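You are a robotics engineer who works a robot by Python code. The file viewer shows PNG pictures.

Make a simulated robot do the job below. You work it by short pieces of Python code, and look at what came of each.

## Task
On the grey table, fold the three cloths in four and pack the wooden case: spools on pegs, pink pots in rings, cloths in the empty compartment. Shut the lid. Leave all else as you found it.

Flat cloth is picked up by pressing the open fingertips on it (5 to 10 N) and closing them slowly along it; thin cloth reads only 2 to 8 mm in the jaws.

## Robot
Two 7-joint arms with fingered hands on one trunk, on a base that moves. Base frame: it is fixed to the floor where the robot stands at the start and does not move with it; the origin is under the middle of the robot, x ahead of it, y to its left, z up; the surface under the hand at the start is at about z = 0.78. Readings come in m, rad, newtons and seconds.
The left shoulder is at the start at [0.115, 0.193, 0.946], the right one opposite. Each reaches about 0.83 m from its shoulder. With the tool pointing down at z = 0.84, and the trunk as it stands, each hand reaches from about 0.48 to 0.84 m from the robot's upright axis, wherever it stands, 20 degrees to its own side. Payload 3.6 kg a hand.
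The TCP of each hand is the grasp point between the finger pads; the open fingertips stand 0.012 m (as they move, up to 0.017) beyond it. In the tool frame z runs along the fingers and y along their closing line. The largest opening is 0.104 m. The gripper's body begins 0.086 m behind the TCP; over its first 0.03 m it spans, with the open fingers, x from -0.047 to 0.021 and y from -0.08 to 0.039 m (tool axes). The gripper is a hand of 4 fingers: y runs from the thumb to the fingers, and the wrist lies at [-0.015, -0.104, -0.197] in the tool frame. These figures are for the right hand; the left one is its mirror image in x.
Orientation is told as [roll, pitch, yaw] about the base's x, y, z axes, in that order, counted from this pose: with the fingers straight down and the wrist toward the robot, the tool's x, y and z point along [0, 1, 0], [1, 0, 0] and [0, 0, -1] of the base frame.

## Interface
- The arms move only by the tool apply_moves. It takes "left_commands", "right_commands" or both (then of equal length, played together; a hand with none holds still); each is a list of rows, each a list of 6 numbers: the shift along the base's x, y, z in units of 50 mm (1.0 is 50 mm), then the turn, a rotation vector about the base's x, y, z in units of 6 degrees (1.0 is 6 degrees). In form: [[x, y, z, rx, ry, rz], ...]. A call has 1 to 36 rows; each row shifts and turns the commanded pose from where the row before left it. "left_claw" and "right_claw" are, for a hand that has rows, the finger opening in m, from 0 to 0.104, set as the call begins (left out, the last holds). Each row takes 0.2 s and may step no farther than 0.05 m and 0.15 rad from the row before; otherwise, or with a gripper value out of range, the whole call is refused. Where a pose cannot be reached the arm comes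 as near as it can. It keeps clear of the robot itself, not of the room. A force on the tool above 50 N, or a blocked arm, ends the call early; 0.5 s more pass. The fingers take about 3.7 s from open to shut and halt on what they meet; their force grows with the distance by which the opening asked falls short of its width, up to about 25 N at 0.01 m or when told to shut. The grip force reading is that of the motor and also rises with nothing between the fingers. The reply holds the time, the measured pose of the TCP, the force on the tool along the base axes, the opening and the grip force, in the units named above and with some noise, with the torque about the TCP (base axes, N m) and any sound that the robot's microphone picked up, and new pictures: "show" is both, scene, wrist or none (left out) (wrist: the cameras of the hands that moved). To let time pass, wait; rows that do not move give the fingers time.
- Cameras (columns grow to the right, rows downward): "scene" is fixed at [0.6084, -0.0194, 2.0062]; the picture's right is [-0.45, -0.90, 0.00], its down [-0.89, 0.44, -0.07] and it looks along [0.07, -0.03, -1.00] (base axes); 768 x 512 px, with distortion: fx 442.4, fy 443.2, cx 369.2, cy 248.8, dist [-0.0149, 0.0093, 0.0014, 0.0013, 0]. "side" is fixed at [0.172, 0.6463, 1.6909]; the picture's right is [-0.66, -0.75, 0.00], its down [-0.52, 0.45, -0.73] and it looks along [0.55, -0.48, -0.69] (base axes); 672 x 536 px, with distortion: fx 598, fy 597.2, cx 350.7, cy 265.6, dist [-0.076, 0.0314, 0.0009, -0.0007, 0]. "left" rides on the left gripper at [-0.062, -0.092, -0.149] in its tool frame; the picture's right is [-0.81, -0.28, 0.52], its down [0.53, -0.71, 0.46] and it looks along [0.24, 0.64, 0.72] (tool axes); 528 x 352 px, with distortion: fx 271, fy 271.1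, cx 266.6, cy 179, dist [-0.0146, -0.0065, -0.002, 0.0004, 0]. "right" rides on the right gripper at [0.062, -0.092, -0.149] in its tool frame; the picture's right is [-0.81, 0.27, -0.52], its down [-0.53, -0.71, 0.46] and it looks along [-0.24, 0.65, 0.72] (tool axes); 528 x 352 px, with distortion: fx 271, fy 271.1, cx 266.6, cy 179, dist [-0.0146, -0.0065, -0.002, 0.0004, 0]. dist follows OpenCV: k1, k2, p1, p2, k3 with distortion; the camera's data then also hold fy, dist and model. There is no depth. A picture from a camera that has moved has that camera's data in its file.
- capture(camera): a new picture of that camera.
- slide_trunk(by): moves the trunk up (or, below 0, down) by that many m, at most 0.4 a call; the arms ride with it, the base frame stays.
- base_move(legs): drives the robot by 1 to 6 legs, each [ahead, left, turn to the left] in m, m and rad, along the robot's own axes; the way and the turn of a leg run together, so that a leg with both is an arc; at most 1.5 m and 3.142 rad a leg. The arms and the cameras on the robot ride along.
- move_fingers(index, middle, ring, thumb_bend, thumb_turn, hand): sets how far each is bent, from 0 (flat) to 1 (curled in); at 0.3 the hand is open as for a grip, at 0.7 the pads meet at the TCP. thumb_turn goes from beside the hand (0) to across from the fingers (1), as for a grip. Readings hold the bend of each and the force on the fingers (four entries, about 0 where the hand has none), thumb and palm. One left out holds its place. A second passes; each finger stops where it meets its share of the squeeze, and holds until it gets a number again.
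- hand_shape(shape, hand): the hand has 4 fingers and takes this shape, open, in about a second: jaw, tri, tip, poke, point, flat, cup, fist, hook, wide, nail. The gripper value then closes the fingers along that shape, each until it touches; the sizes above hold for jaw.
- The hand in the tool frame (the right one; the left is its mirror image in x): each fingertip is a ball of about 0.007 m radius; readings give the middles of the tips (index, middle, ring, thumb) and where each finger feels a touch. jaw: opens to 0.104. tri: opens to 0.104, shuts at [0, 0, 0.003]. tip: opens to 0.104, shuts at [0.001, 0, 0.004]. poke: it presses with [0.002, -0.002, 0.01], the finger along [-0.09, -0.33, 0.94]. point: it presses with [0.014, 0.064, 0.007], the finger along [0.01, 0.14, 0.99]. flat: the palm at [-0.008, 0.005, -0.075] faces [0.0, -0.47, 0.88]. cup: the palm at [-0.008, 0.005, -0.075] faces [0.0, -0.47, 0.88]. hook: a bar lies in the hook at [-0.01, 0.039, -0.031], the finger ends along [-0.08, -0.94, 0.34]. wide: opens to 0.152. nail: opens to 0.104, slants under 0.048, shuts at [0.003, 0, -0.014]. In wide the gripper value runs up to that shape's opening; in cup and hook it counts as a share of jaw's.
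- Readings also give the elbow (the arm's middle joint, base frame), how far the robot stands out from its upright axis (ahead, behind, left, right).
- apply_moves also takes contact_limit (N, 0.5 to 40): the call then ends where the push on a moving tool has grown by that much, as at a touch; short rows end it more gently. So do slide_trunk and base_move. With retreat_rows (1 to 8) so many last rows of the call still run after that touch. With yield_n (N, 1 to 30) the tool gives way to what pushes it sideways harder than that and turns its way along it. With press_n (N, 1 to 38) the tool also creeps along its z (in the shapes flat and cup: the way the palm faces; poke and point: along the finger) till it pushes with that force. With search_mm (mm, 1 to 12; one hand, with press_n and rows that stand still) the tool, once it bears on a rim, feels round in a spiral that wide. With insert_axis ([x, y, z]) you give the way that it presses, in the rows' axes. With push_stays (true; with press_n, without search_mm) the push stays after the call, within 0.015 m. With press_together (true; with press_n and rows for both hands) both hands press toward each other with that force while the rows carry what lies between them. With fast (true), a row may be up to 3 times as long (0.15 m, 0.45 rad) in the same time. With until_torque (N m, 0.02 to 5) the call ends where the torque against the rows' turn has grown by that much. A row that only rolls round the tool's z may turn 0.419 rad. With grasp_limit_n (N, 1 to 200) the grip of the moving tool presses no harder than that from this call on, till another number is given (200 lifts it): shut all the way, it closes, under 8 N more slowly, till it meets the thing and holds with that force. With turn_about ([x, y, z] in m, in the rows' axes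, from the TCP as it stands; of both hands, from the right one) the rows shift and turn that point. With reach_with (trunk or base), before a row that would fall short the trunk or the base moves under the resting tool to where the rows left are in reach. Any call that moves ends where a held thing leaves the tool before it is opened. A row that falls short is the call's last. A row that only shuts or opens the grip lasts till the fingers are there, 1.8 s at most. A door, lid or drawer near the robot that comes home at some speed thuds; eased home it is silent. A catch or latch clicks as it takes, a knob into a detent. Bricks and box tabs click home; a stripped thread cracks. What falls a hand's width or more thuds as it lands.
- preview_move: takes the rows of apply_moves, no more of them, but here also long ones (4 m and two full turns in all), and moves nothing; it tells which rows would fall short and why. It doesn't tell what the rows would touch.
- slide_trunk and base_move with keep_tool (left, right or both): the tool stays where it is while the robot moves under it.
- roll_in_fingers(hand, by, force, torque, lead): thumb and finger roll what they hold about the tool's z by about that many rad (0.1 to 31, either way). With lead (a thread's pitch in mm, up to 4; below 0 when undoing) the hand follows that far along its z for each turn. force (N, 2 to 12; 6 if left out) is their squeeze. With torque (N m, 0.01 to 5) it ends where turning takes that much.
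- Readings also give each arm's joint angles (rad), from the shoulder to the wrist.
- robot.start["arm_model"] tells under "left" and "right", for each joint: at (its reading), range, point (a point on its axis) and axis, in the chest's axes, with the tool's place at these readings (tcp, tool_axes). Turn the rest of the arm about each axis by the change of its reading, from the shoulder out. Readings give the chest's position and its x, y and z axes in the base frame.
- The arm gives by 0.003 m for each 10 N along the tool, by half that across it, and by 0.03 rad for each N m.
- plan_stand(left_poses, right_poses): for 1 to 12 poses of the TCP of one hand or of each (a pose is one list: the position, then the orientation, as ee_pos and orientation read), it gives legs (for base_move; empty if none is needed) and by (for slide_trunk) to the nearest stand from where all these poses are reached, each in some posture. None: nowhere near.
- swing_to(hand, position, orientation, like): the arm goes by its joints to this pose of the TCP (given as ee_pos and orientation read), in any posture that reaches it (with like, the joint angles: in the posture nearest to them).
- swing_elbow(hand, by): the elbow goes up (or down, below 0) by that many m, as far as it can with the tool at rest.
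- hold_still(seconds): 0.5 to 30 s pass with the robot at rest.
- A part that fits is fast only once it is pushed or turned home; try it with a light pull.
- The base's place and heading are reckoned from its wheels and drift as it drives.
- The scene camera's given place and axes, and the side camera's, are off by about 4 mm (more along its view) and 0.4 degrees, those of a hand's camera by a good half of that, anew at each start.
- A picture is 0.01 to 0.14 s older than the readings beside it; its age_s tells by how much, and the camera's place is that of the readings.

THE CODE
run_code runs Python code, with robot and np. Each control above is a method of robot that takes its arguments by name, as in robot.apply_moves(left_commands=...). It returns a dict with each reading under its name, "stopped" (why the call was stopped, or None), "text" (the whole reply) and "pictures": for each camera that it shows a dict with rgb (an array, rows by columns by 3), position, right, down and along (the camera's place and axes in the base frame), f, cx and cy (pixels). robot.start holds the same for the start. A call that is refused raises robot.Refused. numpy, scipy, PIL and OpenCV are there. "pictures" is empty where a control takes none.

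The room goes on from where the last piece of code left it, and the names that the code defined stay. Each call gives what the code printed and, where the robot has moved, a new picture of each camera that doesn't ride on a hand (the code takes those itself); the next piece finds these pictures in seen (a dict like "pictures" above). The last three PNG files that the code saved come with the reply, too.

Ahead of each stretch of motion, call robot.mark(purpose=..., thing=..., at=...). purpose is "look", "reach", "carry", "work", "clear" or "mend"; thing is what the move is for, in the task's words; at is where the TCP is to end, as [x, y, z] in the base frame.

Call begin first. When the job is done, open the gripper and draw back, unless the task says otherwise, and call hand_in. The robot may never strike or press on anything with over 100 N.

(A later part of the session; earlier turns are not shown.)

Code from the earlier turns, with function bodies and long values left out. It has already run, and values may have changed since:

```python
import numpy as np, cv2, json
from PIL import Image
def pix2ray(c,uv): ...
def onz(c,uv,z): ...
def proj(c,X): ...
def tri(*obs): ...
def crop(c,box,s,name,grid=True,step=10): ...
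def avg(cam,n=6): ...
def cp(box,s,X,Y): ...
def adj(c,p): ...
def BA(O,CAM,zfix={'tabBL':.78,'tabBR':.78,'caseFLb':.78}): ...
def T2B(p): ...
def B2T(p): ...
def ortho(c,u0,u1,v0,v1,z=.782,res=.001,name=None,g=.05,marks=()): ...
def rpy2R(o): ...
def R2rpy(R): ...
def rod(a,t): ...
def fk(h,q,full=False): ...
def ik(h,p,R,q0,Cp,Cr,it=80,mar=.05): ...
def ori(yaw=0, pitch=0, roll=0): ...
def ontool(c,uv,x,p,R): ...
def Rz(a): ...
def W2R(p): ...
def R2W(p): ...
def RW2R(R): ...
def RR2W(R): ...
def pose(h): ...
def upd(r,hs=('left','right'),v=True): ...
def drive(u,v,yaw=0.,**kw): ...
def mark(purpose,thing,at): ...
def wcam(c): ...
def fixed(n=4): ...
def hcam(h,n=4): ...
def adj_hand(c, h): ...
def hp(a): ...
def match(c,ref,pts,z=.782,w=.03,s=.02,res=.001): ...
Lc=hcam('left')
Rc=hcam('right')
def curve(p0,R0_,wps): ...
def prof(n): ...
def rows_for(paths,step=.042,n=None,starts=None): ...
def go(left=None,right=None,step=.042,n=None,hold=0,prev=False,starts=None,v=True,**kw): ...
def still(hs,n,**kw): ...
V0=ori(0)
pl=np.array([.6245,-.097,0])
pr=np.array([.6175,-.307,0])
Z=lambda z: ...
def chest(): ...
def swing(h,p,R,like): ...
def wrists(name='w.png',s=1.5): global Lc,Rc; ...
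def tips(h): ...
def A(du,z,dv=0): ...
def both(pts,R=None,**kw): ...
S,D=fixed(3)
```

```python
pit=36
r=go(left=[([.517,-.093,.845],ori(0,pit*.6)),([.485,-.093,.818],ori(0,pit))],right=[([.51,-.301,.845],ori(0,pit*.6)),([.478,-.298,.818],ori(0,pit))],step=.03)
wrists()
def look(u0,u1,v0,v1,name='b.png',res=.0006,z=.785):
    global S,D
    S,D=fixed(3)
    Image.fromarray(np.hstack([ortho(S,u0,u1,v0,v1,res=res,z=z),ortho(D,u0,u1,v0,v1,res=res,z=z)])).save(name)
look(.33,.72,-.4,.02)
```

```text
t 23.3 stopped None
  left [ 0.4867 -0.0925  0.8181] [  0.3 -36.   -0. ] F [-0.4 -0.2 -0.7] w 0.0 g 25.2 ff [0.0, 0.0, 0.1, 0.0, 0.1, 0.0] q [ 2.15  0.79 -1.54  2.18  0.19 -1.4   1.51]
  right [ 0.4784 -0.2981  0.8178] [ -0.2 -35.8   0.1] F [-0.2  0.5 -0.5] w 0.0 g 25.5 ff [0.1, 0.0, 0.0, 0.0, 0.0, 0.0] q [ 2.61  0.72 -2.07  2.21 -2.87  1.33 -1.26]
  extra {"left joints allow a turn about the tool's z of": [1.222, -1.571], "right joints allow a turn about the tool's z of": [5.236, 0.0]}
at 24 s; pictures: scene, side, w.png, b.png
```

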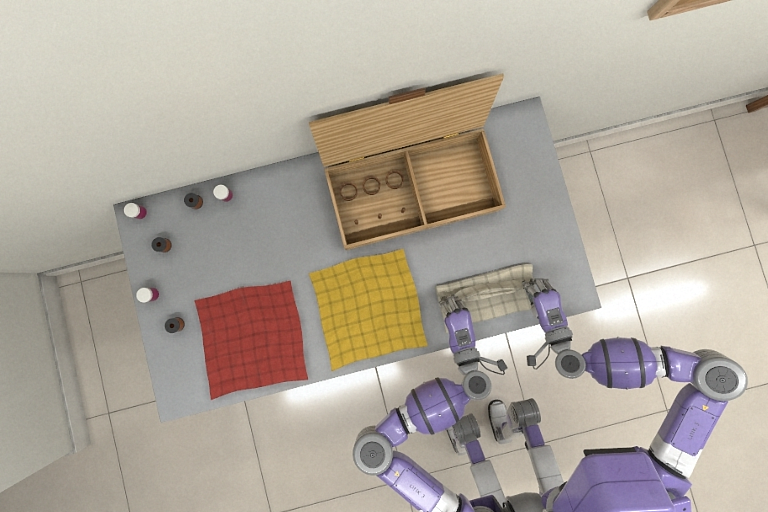

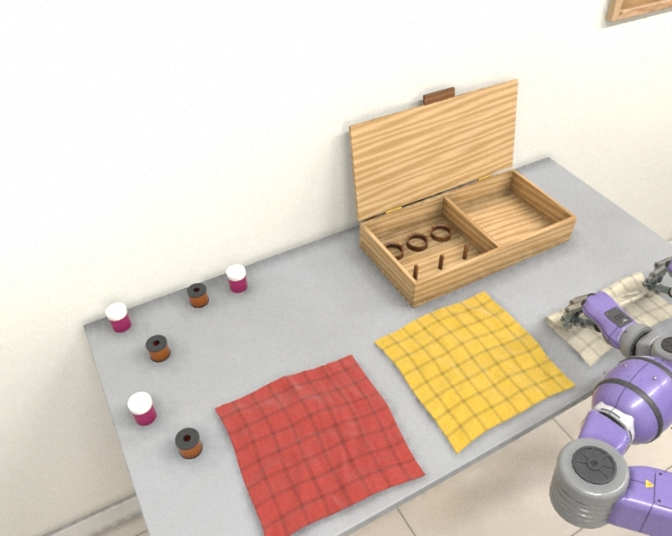

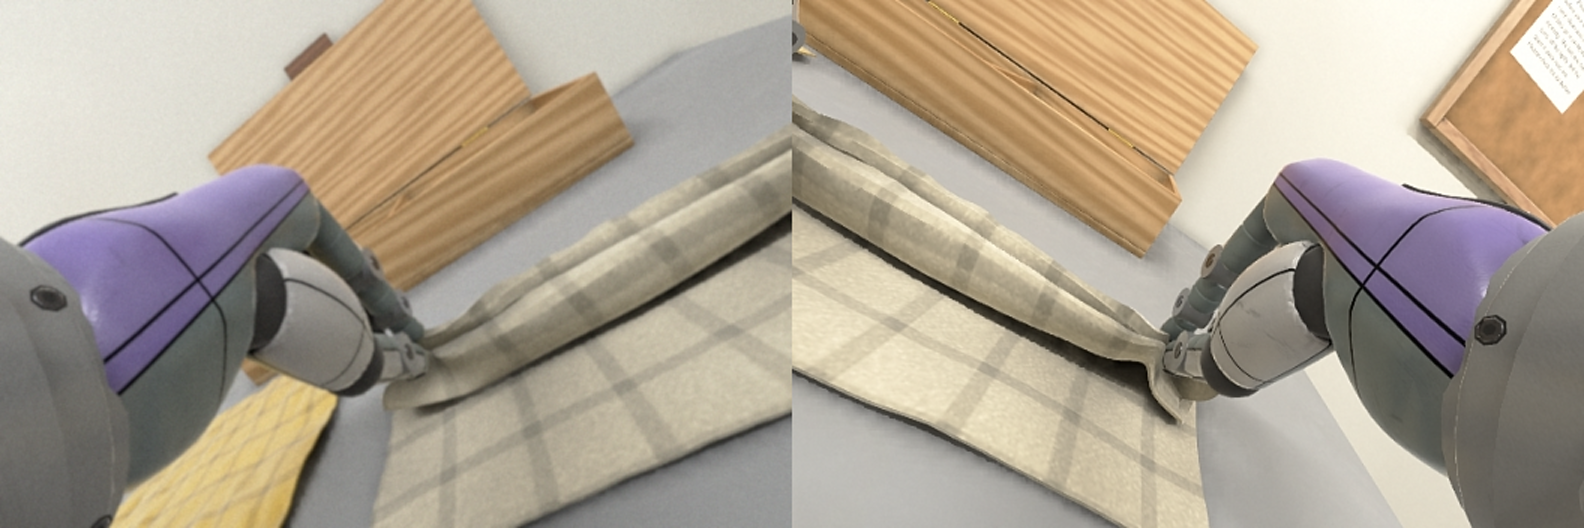

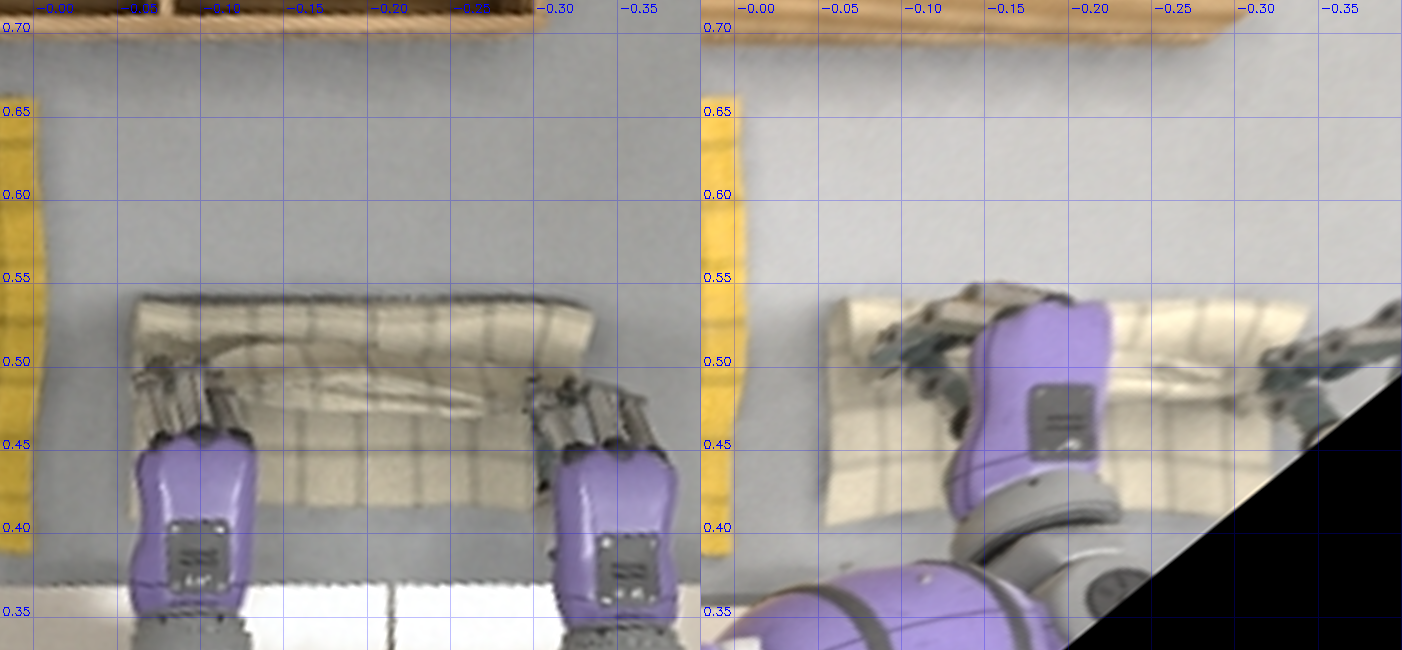

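```python
mark('clear','beige cloth',[.478,-.093,.82])
r=go(left=[([.478,-.093,.82],ori(0,pit))],right=[([.470,-.298,.82],ori(0,pit))],n=5,left_claw=.03,right_claw=.03)
wrists();look(.33,.72,-.4,.02)
```

```text
t 24.7 stopped None
  left [ 0.4776 -0.0926  0.8201] [  0.3 -36.   -0. ] F [-0.3 -0.3 -0.9] w 0.0295 g 0.1 ff [0.0, 0.1, 0.0, 0.1, 0.1, 0.1] q [ 2.15  0.8  -1.54  2.21  0.19 -1.42  1.52]
  right [ 0.4699 -0.2981  0.8202] [ -0.2 -35.9   0.1] F [-0.1  0.5 -0.5] w 0.0284 g 0.1 ff [0.1, 0.1, 0.1, 0.0, 0.0, 0.0] q [ 2.62  0.73 -2.06  2.24 -2.86  1.36 -1.26]
  extra {"left joints allow a turn about the tool's z of": [1.222, -1.396], "right joints allow a turn about the tool's z of": [5.236, 0.0]}
at 25 s; pictures: scene, side, w.png, b.png
```

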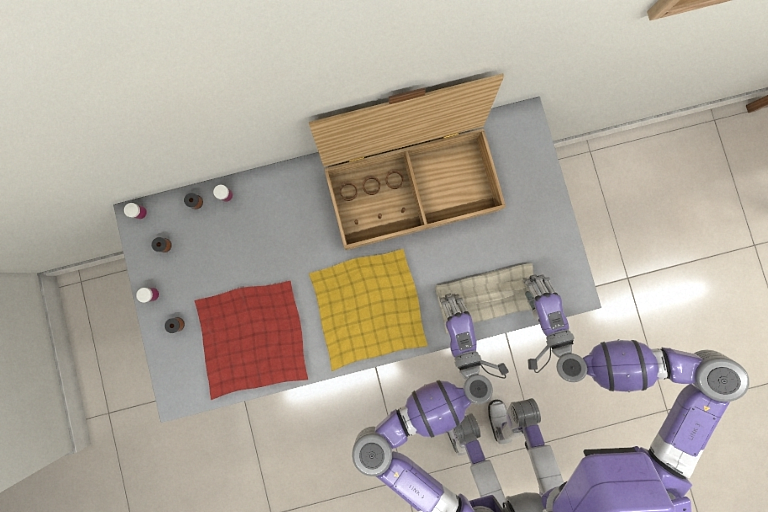

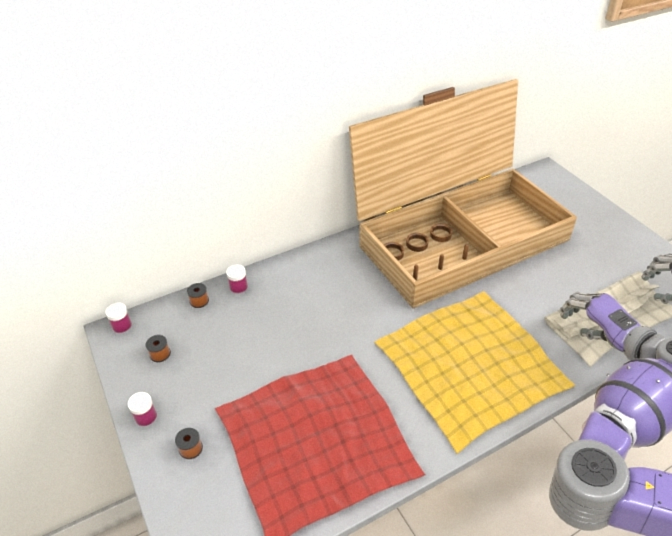

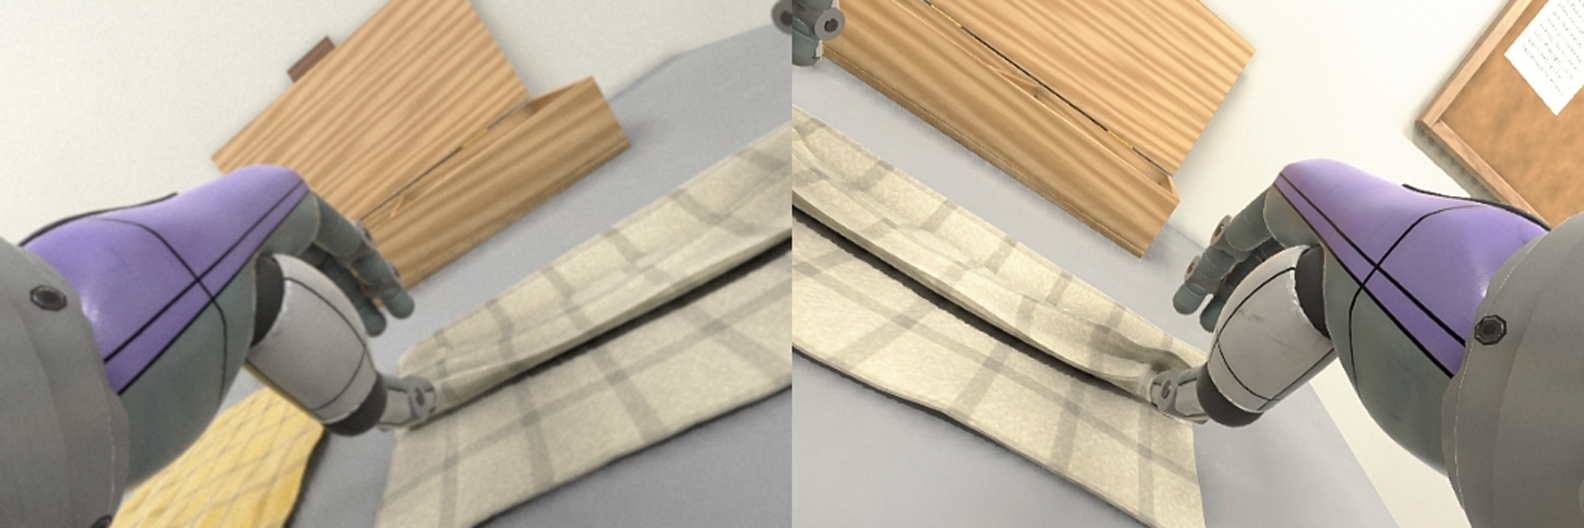

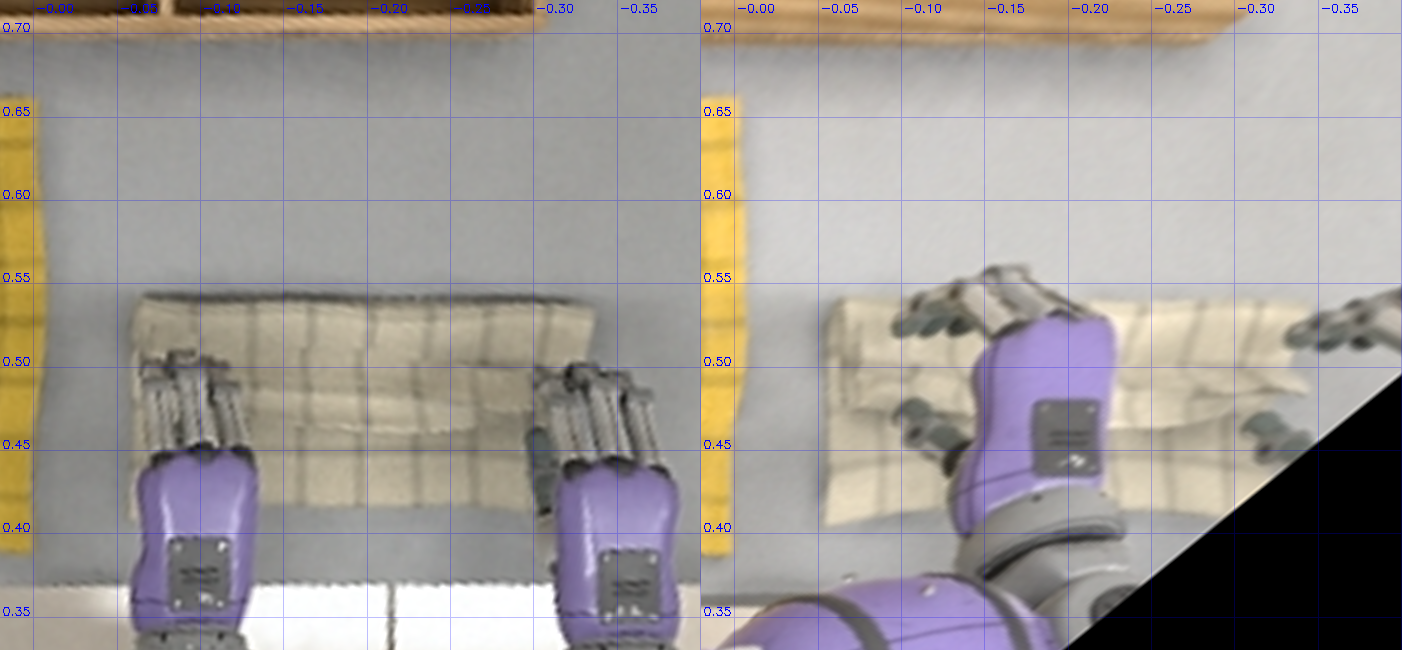

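```python
Lc=hcam('left',8);Rc=hcam('right',8);S,D=fixed(10)
crop(Lc,(240,70,528,352),4,'a.png',grid=False);crop(Rc,(0,60,300,352),4,'b.png',grid=False)
a=crop(S,(425,250,555,335),8,'c.png',grid=False);b=crop(D,(542,265,672,370),8,'c.png',grid=False)
Image.fromarray(np.vstack([a,b])).save('c.png')
```

```text
at 25 s; pictures: a.png, b.png, c.png
```

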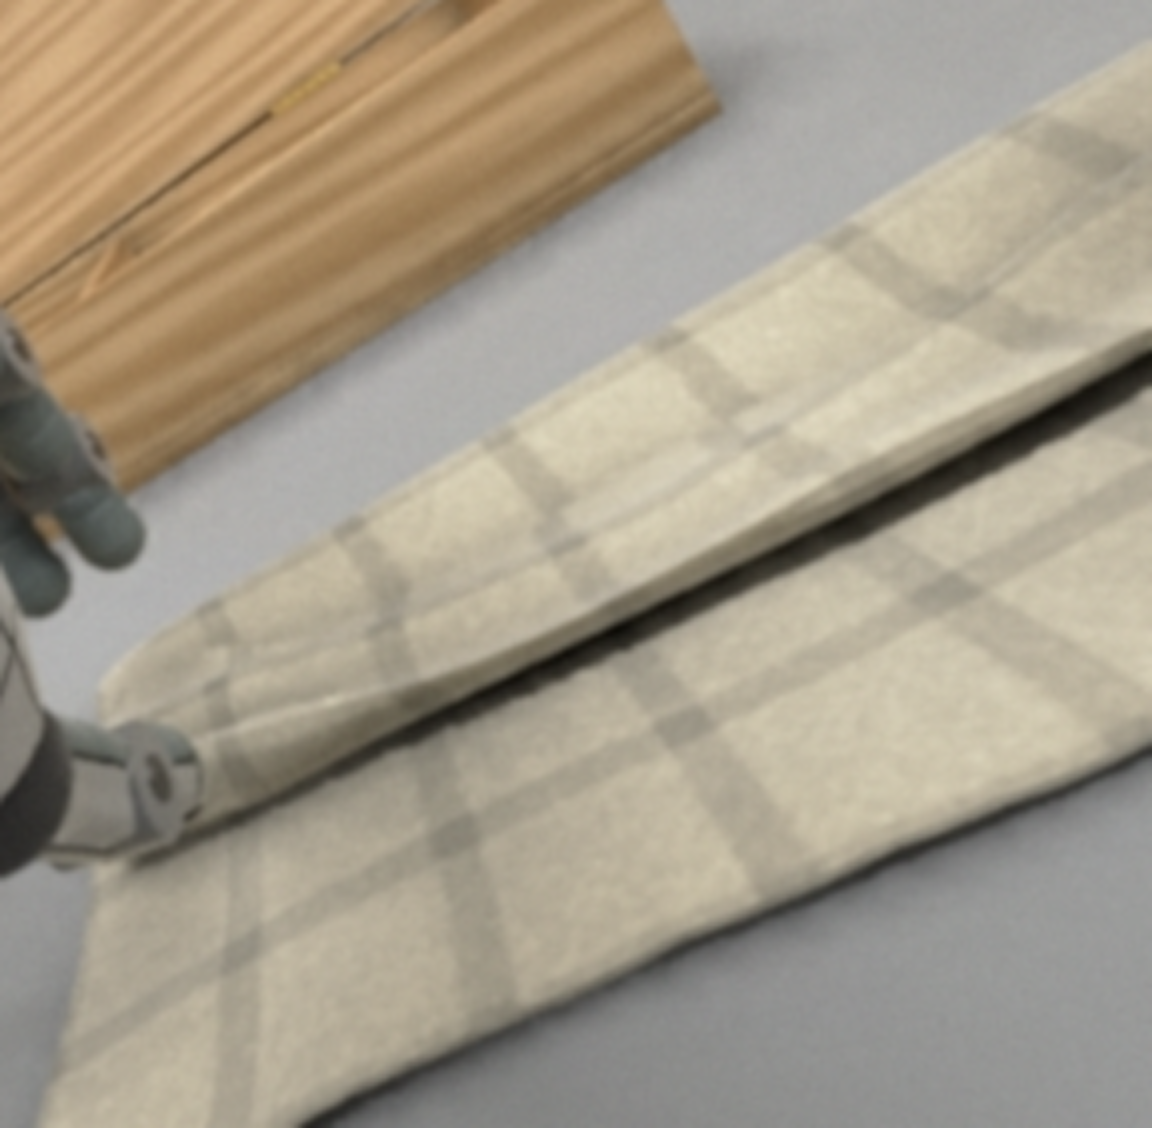

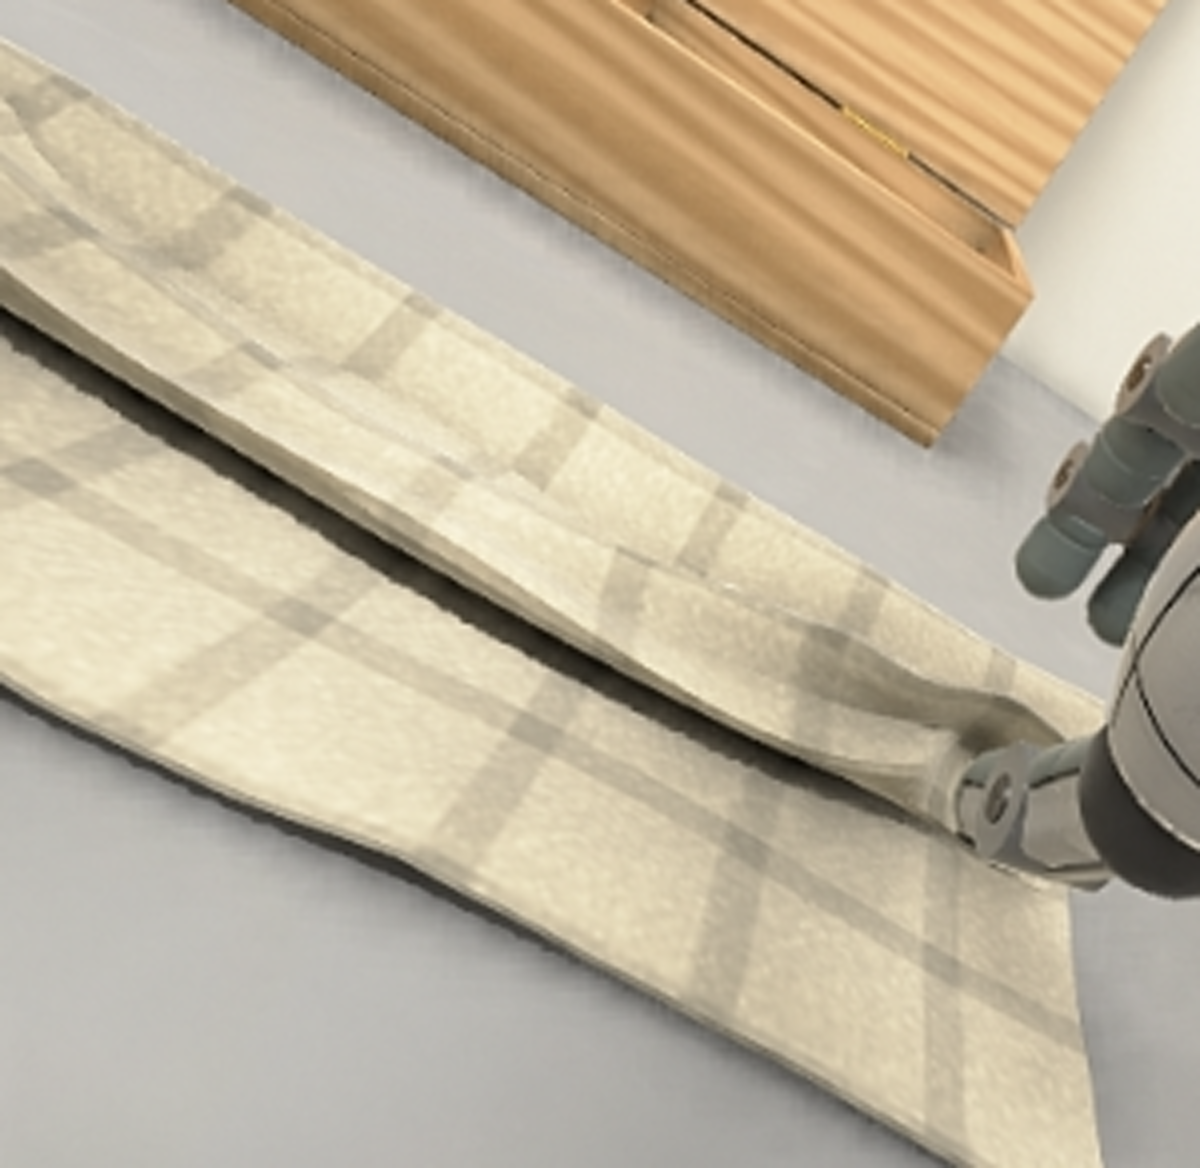

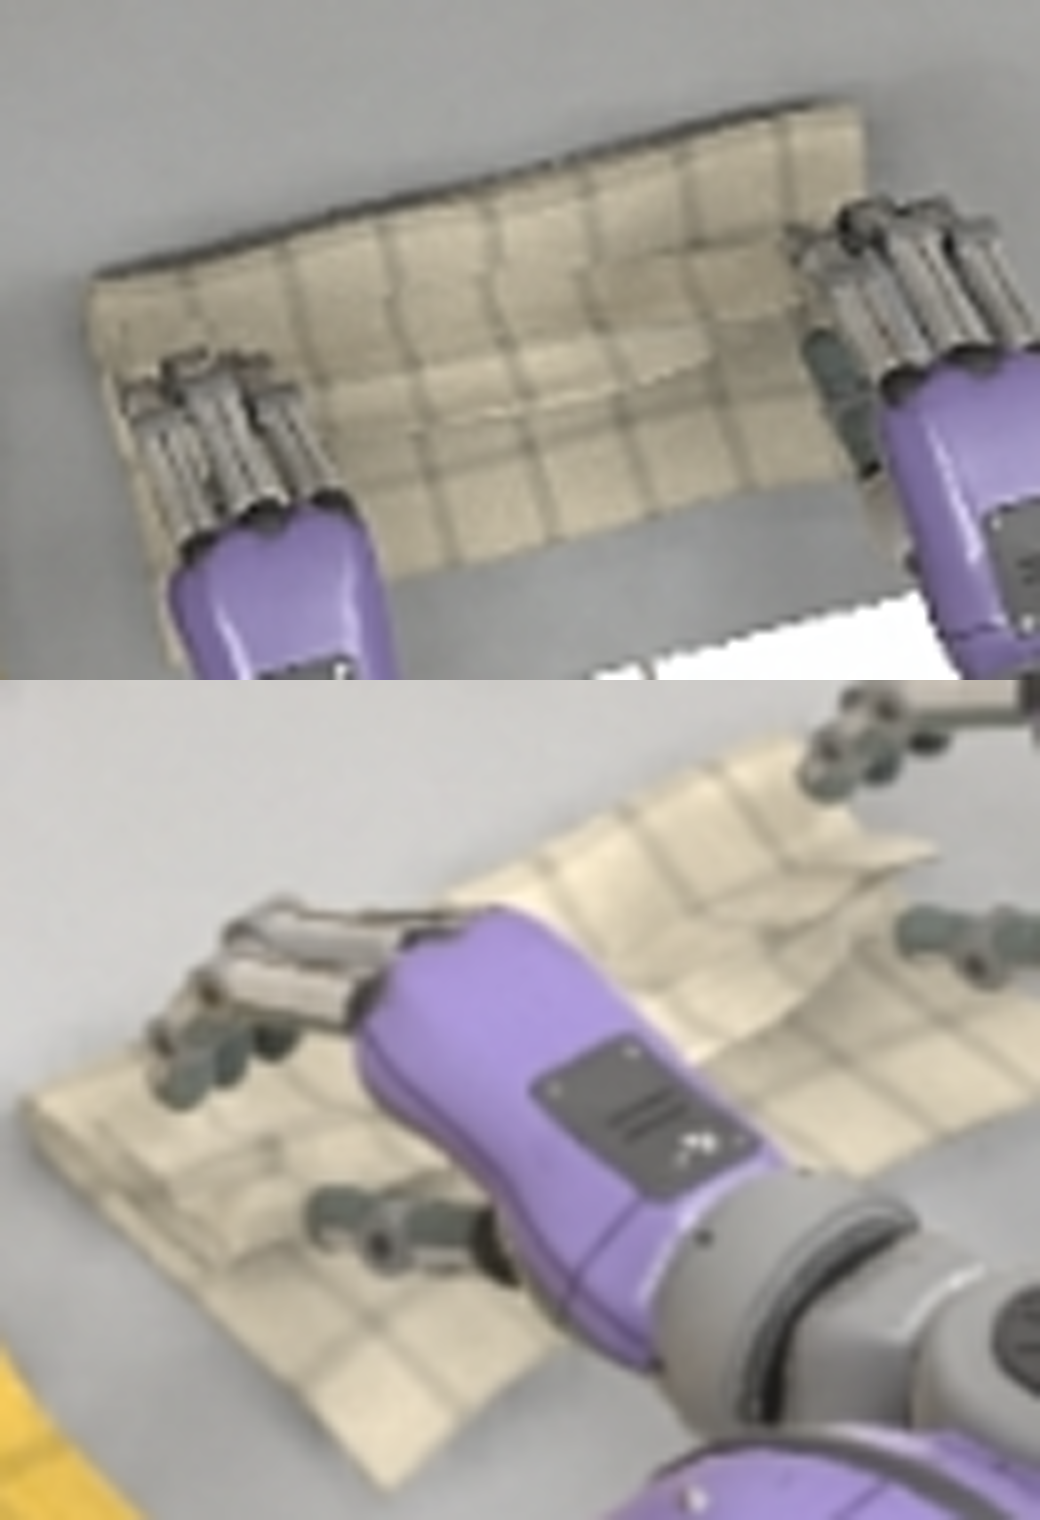

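```python
rows=[]
for z in(.784,.789,.794):
    rows.append(np.hstack([ortho(c,.39,.57,-.35,-.04,res=.0006,z=z,g=.02) for c in(S,Lc,Rc)]))
Image.fromarray(np.vstack(rows)).save('a.png')
print(B2T(Lc['position']),B2T(Rc['position']))
```

```text
[ 0.31608168 -0.1544265   0.88625353] [ 0.30847653 -0.23659526  0.88776091]
at 25 s; pictures: a.png
```

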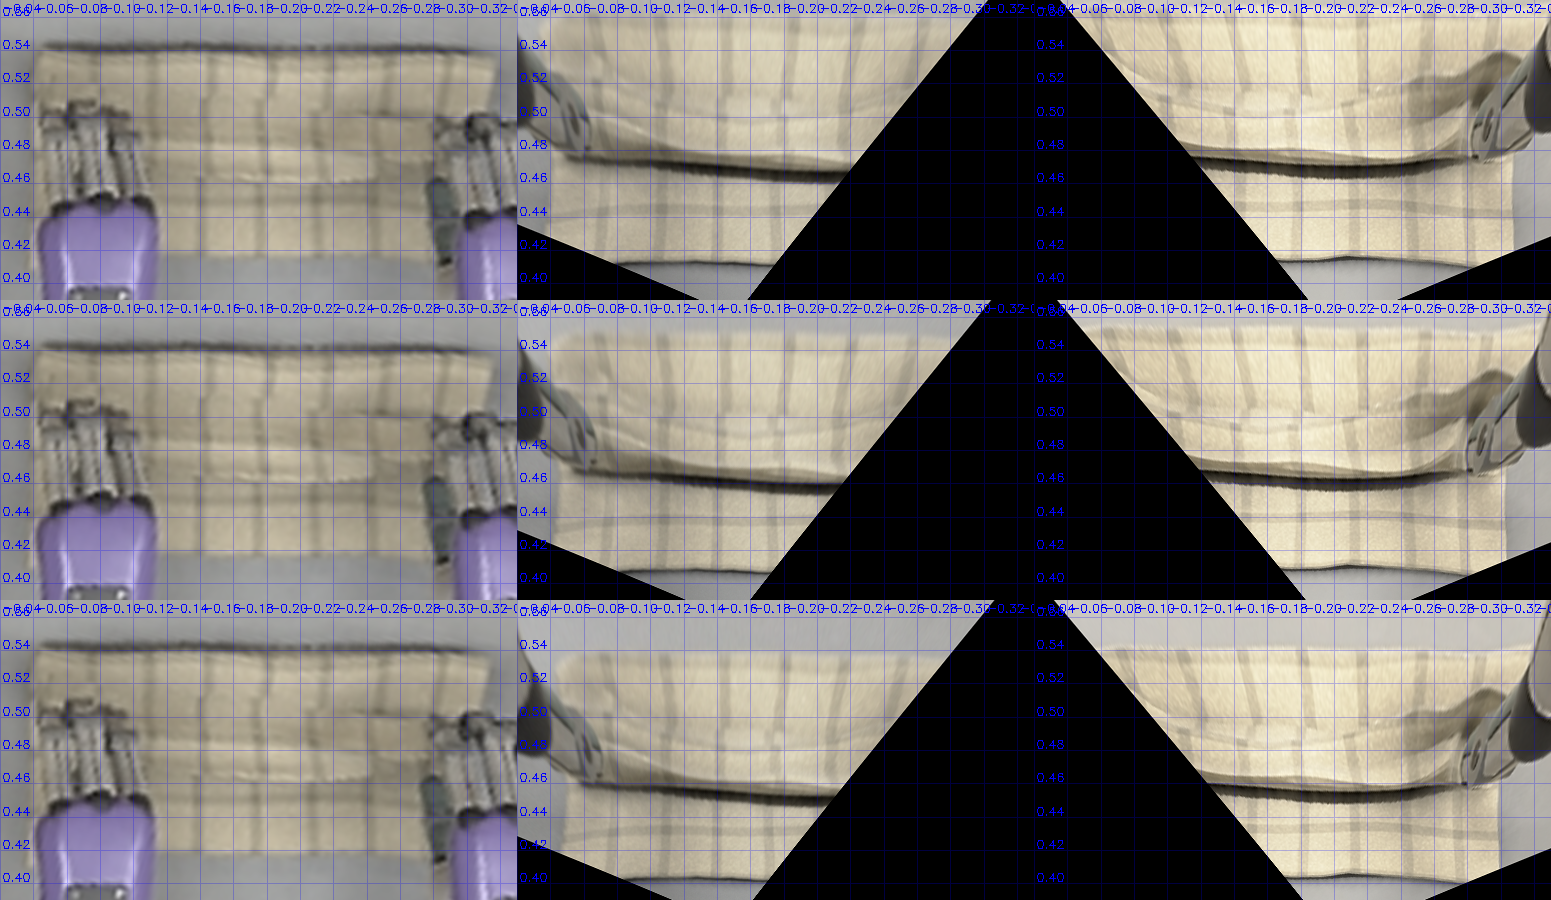

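```python
mark('mend','beige cloth',[.46,-.098,.799])
Rs=ori(0,-3)
r=go(left=[([.465,-.098,.819],ori(0,3)),([.463,-.098,.7995],Rs)],right=[([.459,-.288,.819],ori(0,3)),([.457,-.288,.7995],Rs)],step=.036,left_claw=.06,right_claw=.06,hold=1)
print(tips('left').round(3),tips('right').round(3))
wrists();look(.33,.6,-.38,-.02,res=.0005)
```

```text
t 26.8 stopped None
  left [ 0.463  -0.0987  0.7993] [-0.4  3.   0.1] F [ 0.1 -0.1  0.1] w 0.0587 g 0.0 ff [0.0, 0.1, 0.1, 0.0, 0.1, 0.1] q [ 2.3   0.66 -1.41  1.83  1.08 -1.48  1.15]
  right [ 0.4564 -0.2867  0.7991] [ 0.4  2.6 -0. ] F [-0.2  0.2  0.2] w 0.0589 g 0.1 ff [0.0, 0.0, 0.1, 0.1, 0.0, 0.0] q [ 2.64  0.65 -1.85  1.86 -1.9   1.23 -1.84]
  extra {"left joints allow a turn about the tool's z of": [2.443, -2.269], "right joints allow a turn about the tool's z of": [2.269, -0.698]}
[[ 0.5   -0.104  0.793]
 [ 0.5   -0.088  0.793]
 [ 0.5   -0.071  0.797]
 [ 0.425 -0.099  0.799]] [[ 0.493 -0.281  0.793]
 [ 0.493 -0.298  0.793]
 [ 0.493 -0.314  0.797]
 [ 0.418 -0.287  0.799]]
at 27 s; pictures: scene, side, w.png, b.png
```

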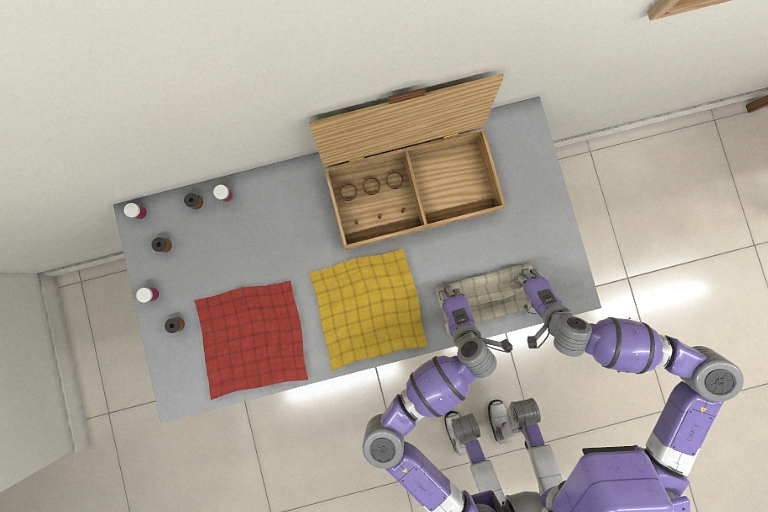

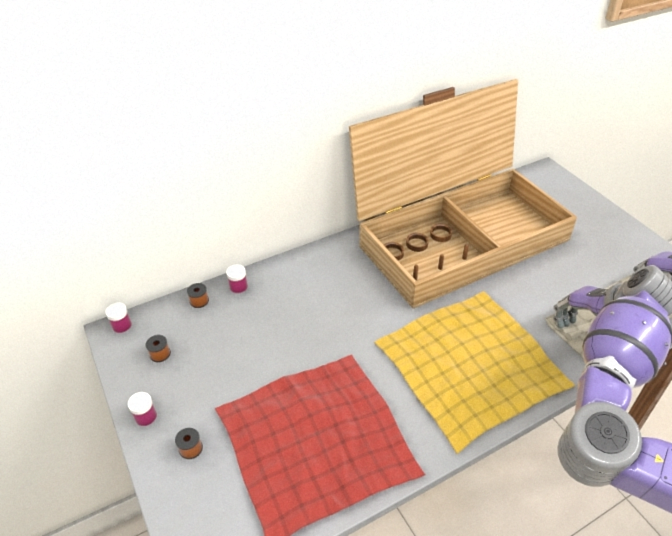

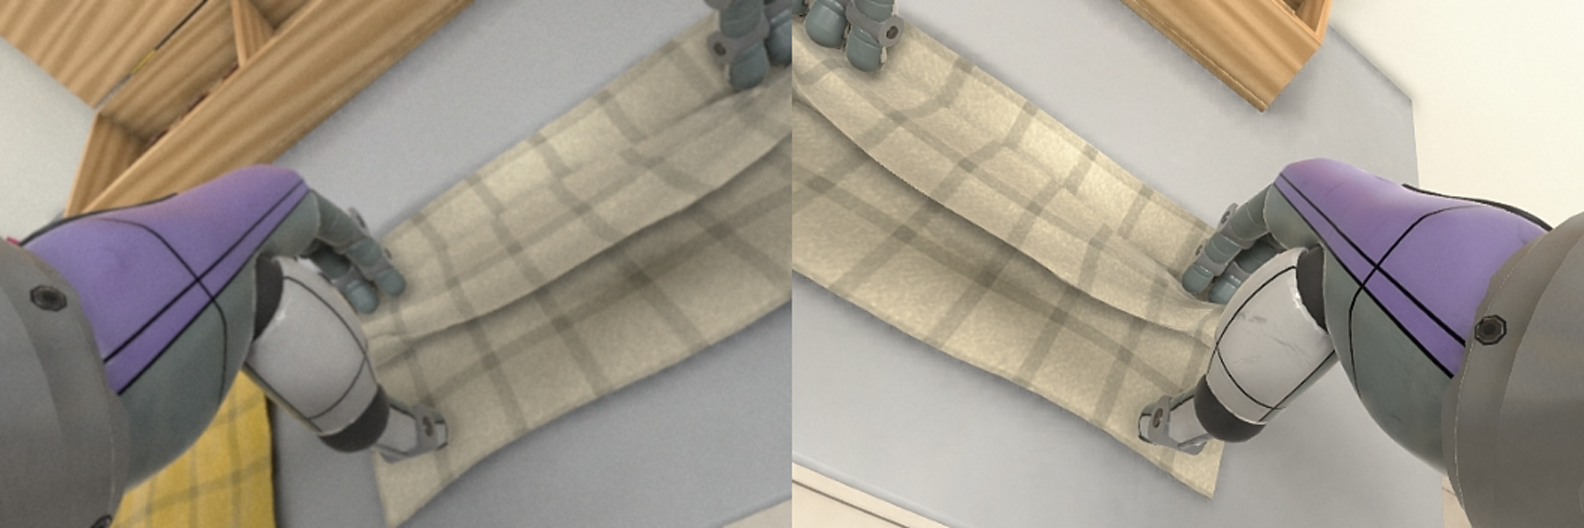

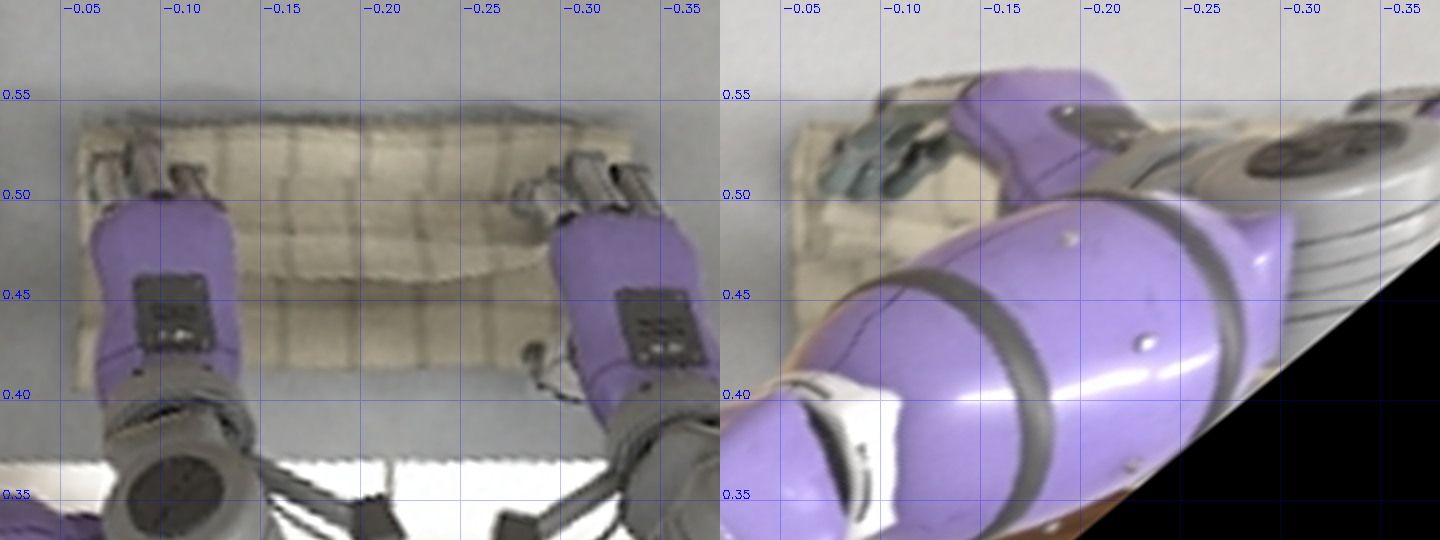

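```python
mark('mend','beige cloth',[.365,-.098,.799])
r=go(left=[([.423,-.098,.799],Rs)],right=[([.417,-.288,.799],Rs)],step=.012)
wrists();look(.33,.6,-.38,-.02,res=.0005)
```

```text
t 28.2 stopped None
  left [ 0.423  -0.0975  0.7989] [0.2 3.2 0.2] F [ 0.3 -0.   0. ] w 0.0587 g 0.0 ff [0.0, 0.0, 0.1, 0.0, 0.0, 0.0] q [ 2.29  0.72 -1.4   2.    1.09 -1.55  1.24]
  right [ 0.417  -0.2888  0.7992] [ 0.   3.  -0.2] F [-0.1 -0.   0.3] w 0.0589 g 0.1 ff [0.0, 0.1, 0.0, 0.0, 0.0, 0.0] q [ 2.66  0.7  -1.84  2.02 -1.91  1.29 -1.75]
  extra {"left joints allow a turn about the tool's z of": [3.491, -2.443], "right joints allow a turn about the tool's z of": [4.538, -0.873]}
at 28 s; pictures: scene, side, w.png, b.png
```

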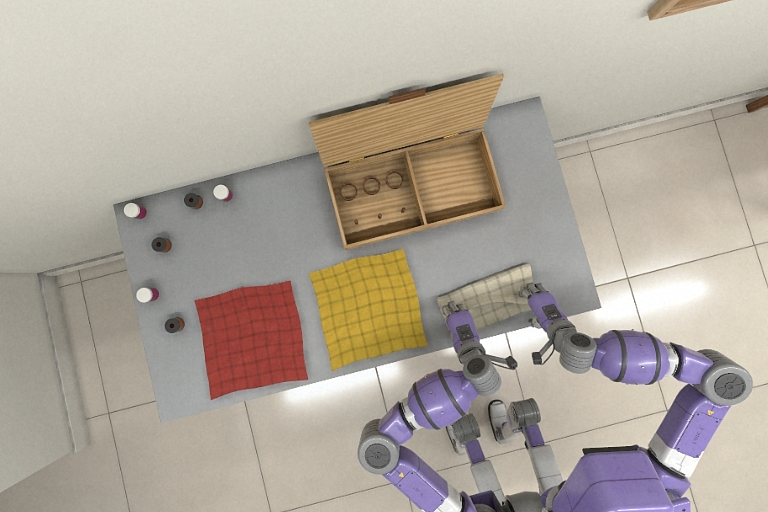

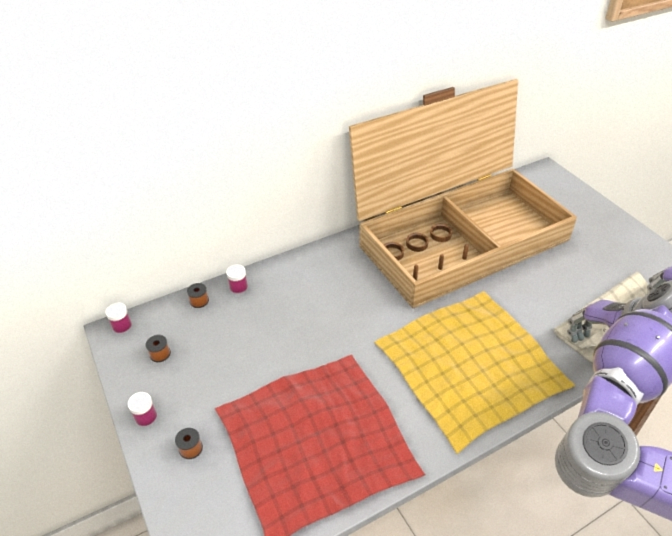

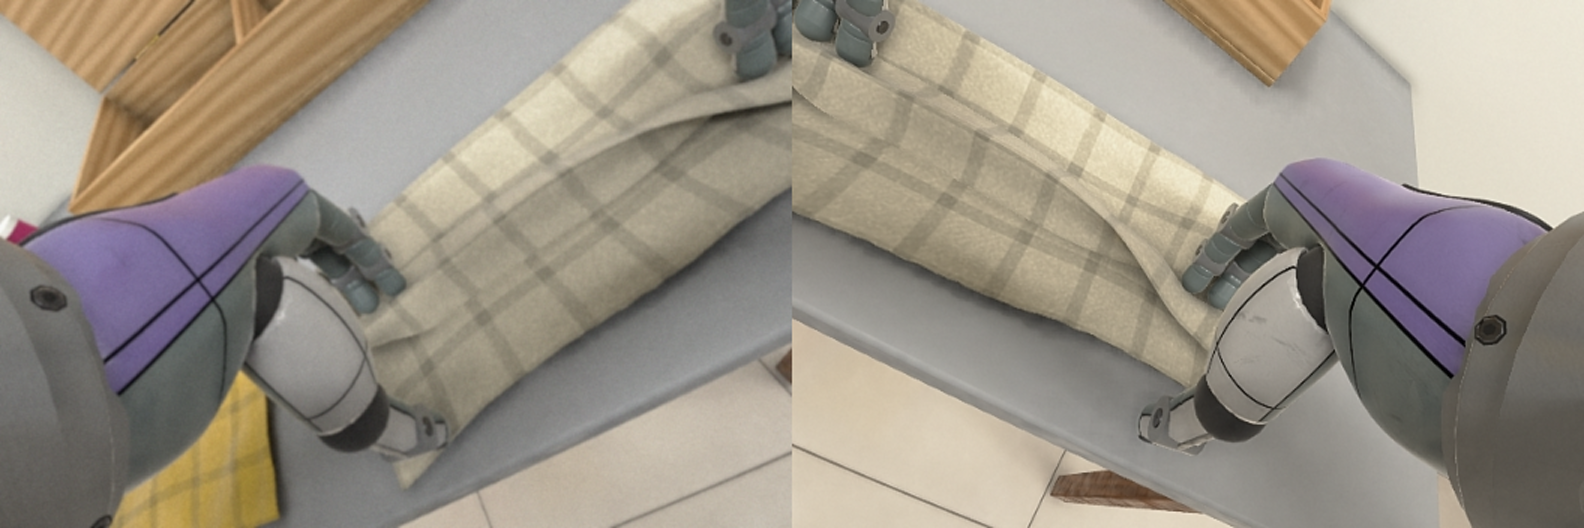

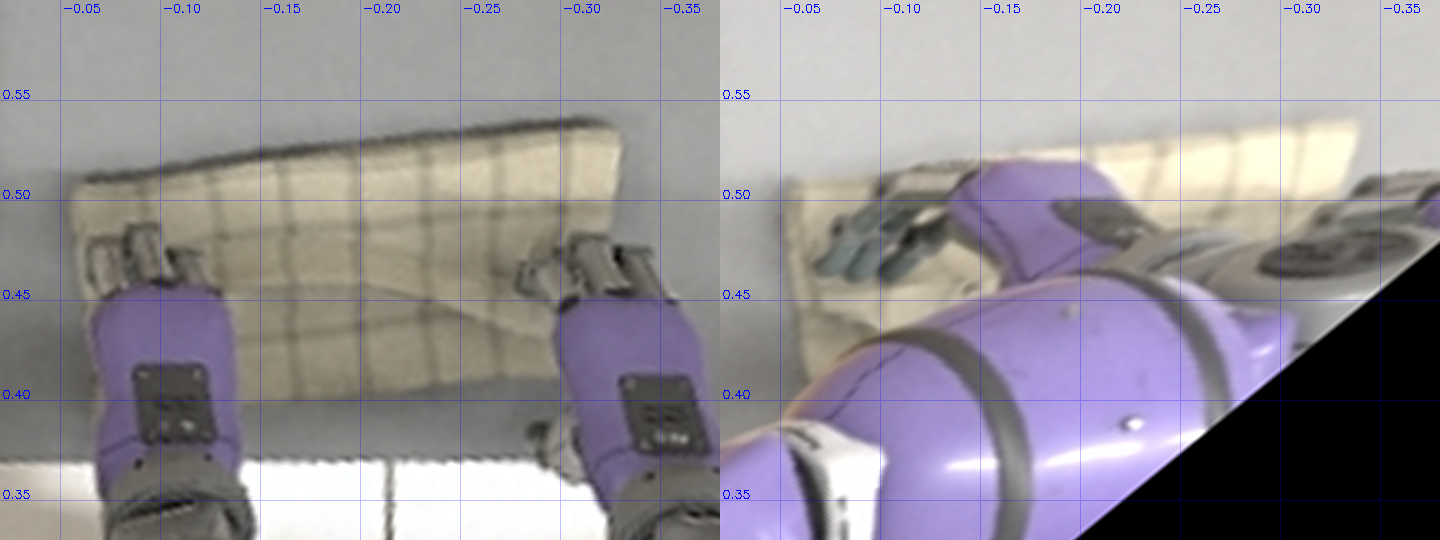

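```python
Lc=hcam('left',8);Rc=hcam('right',8)
def enh(a):
    g=a.astype('f4');b=cv2.GaussianBlur(g,(0,0),25);return np.clip(b+(g-b)*2.2,0,255).astype('u1')
Image.fromarray(enh(ortho(Lc,.36,.55,-.35,-.04,res=.00022,z=.787,g=.02))).save('a.png')
Image.fromarray(enh(ortho(Rc,.36,.55,-.35,-.04,res=.00022,z=.787,g=.02))).save('b.png')
```

```text
at 28 s; pictures: a.png, b.png
```

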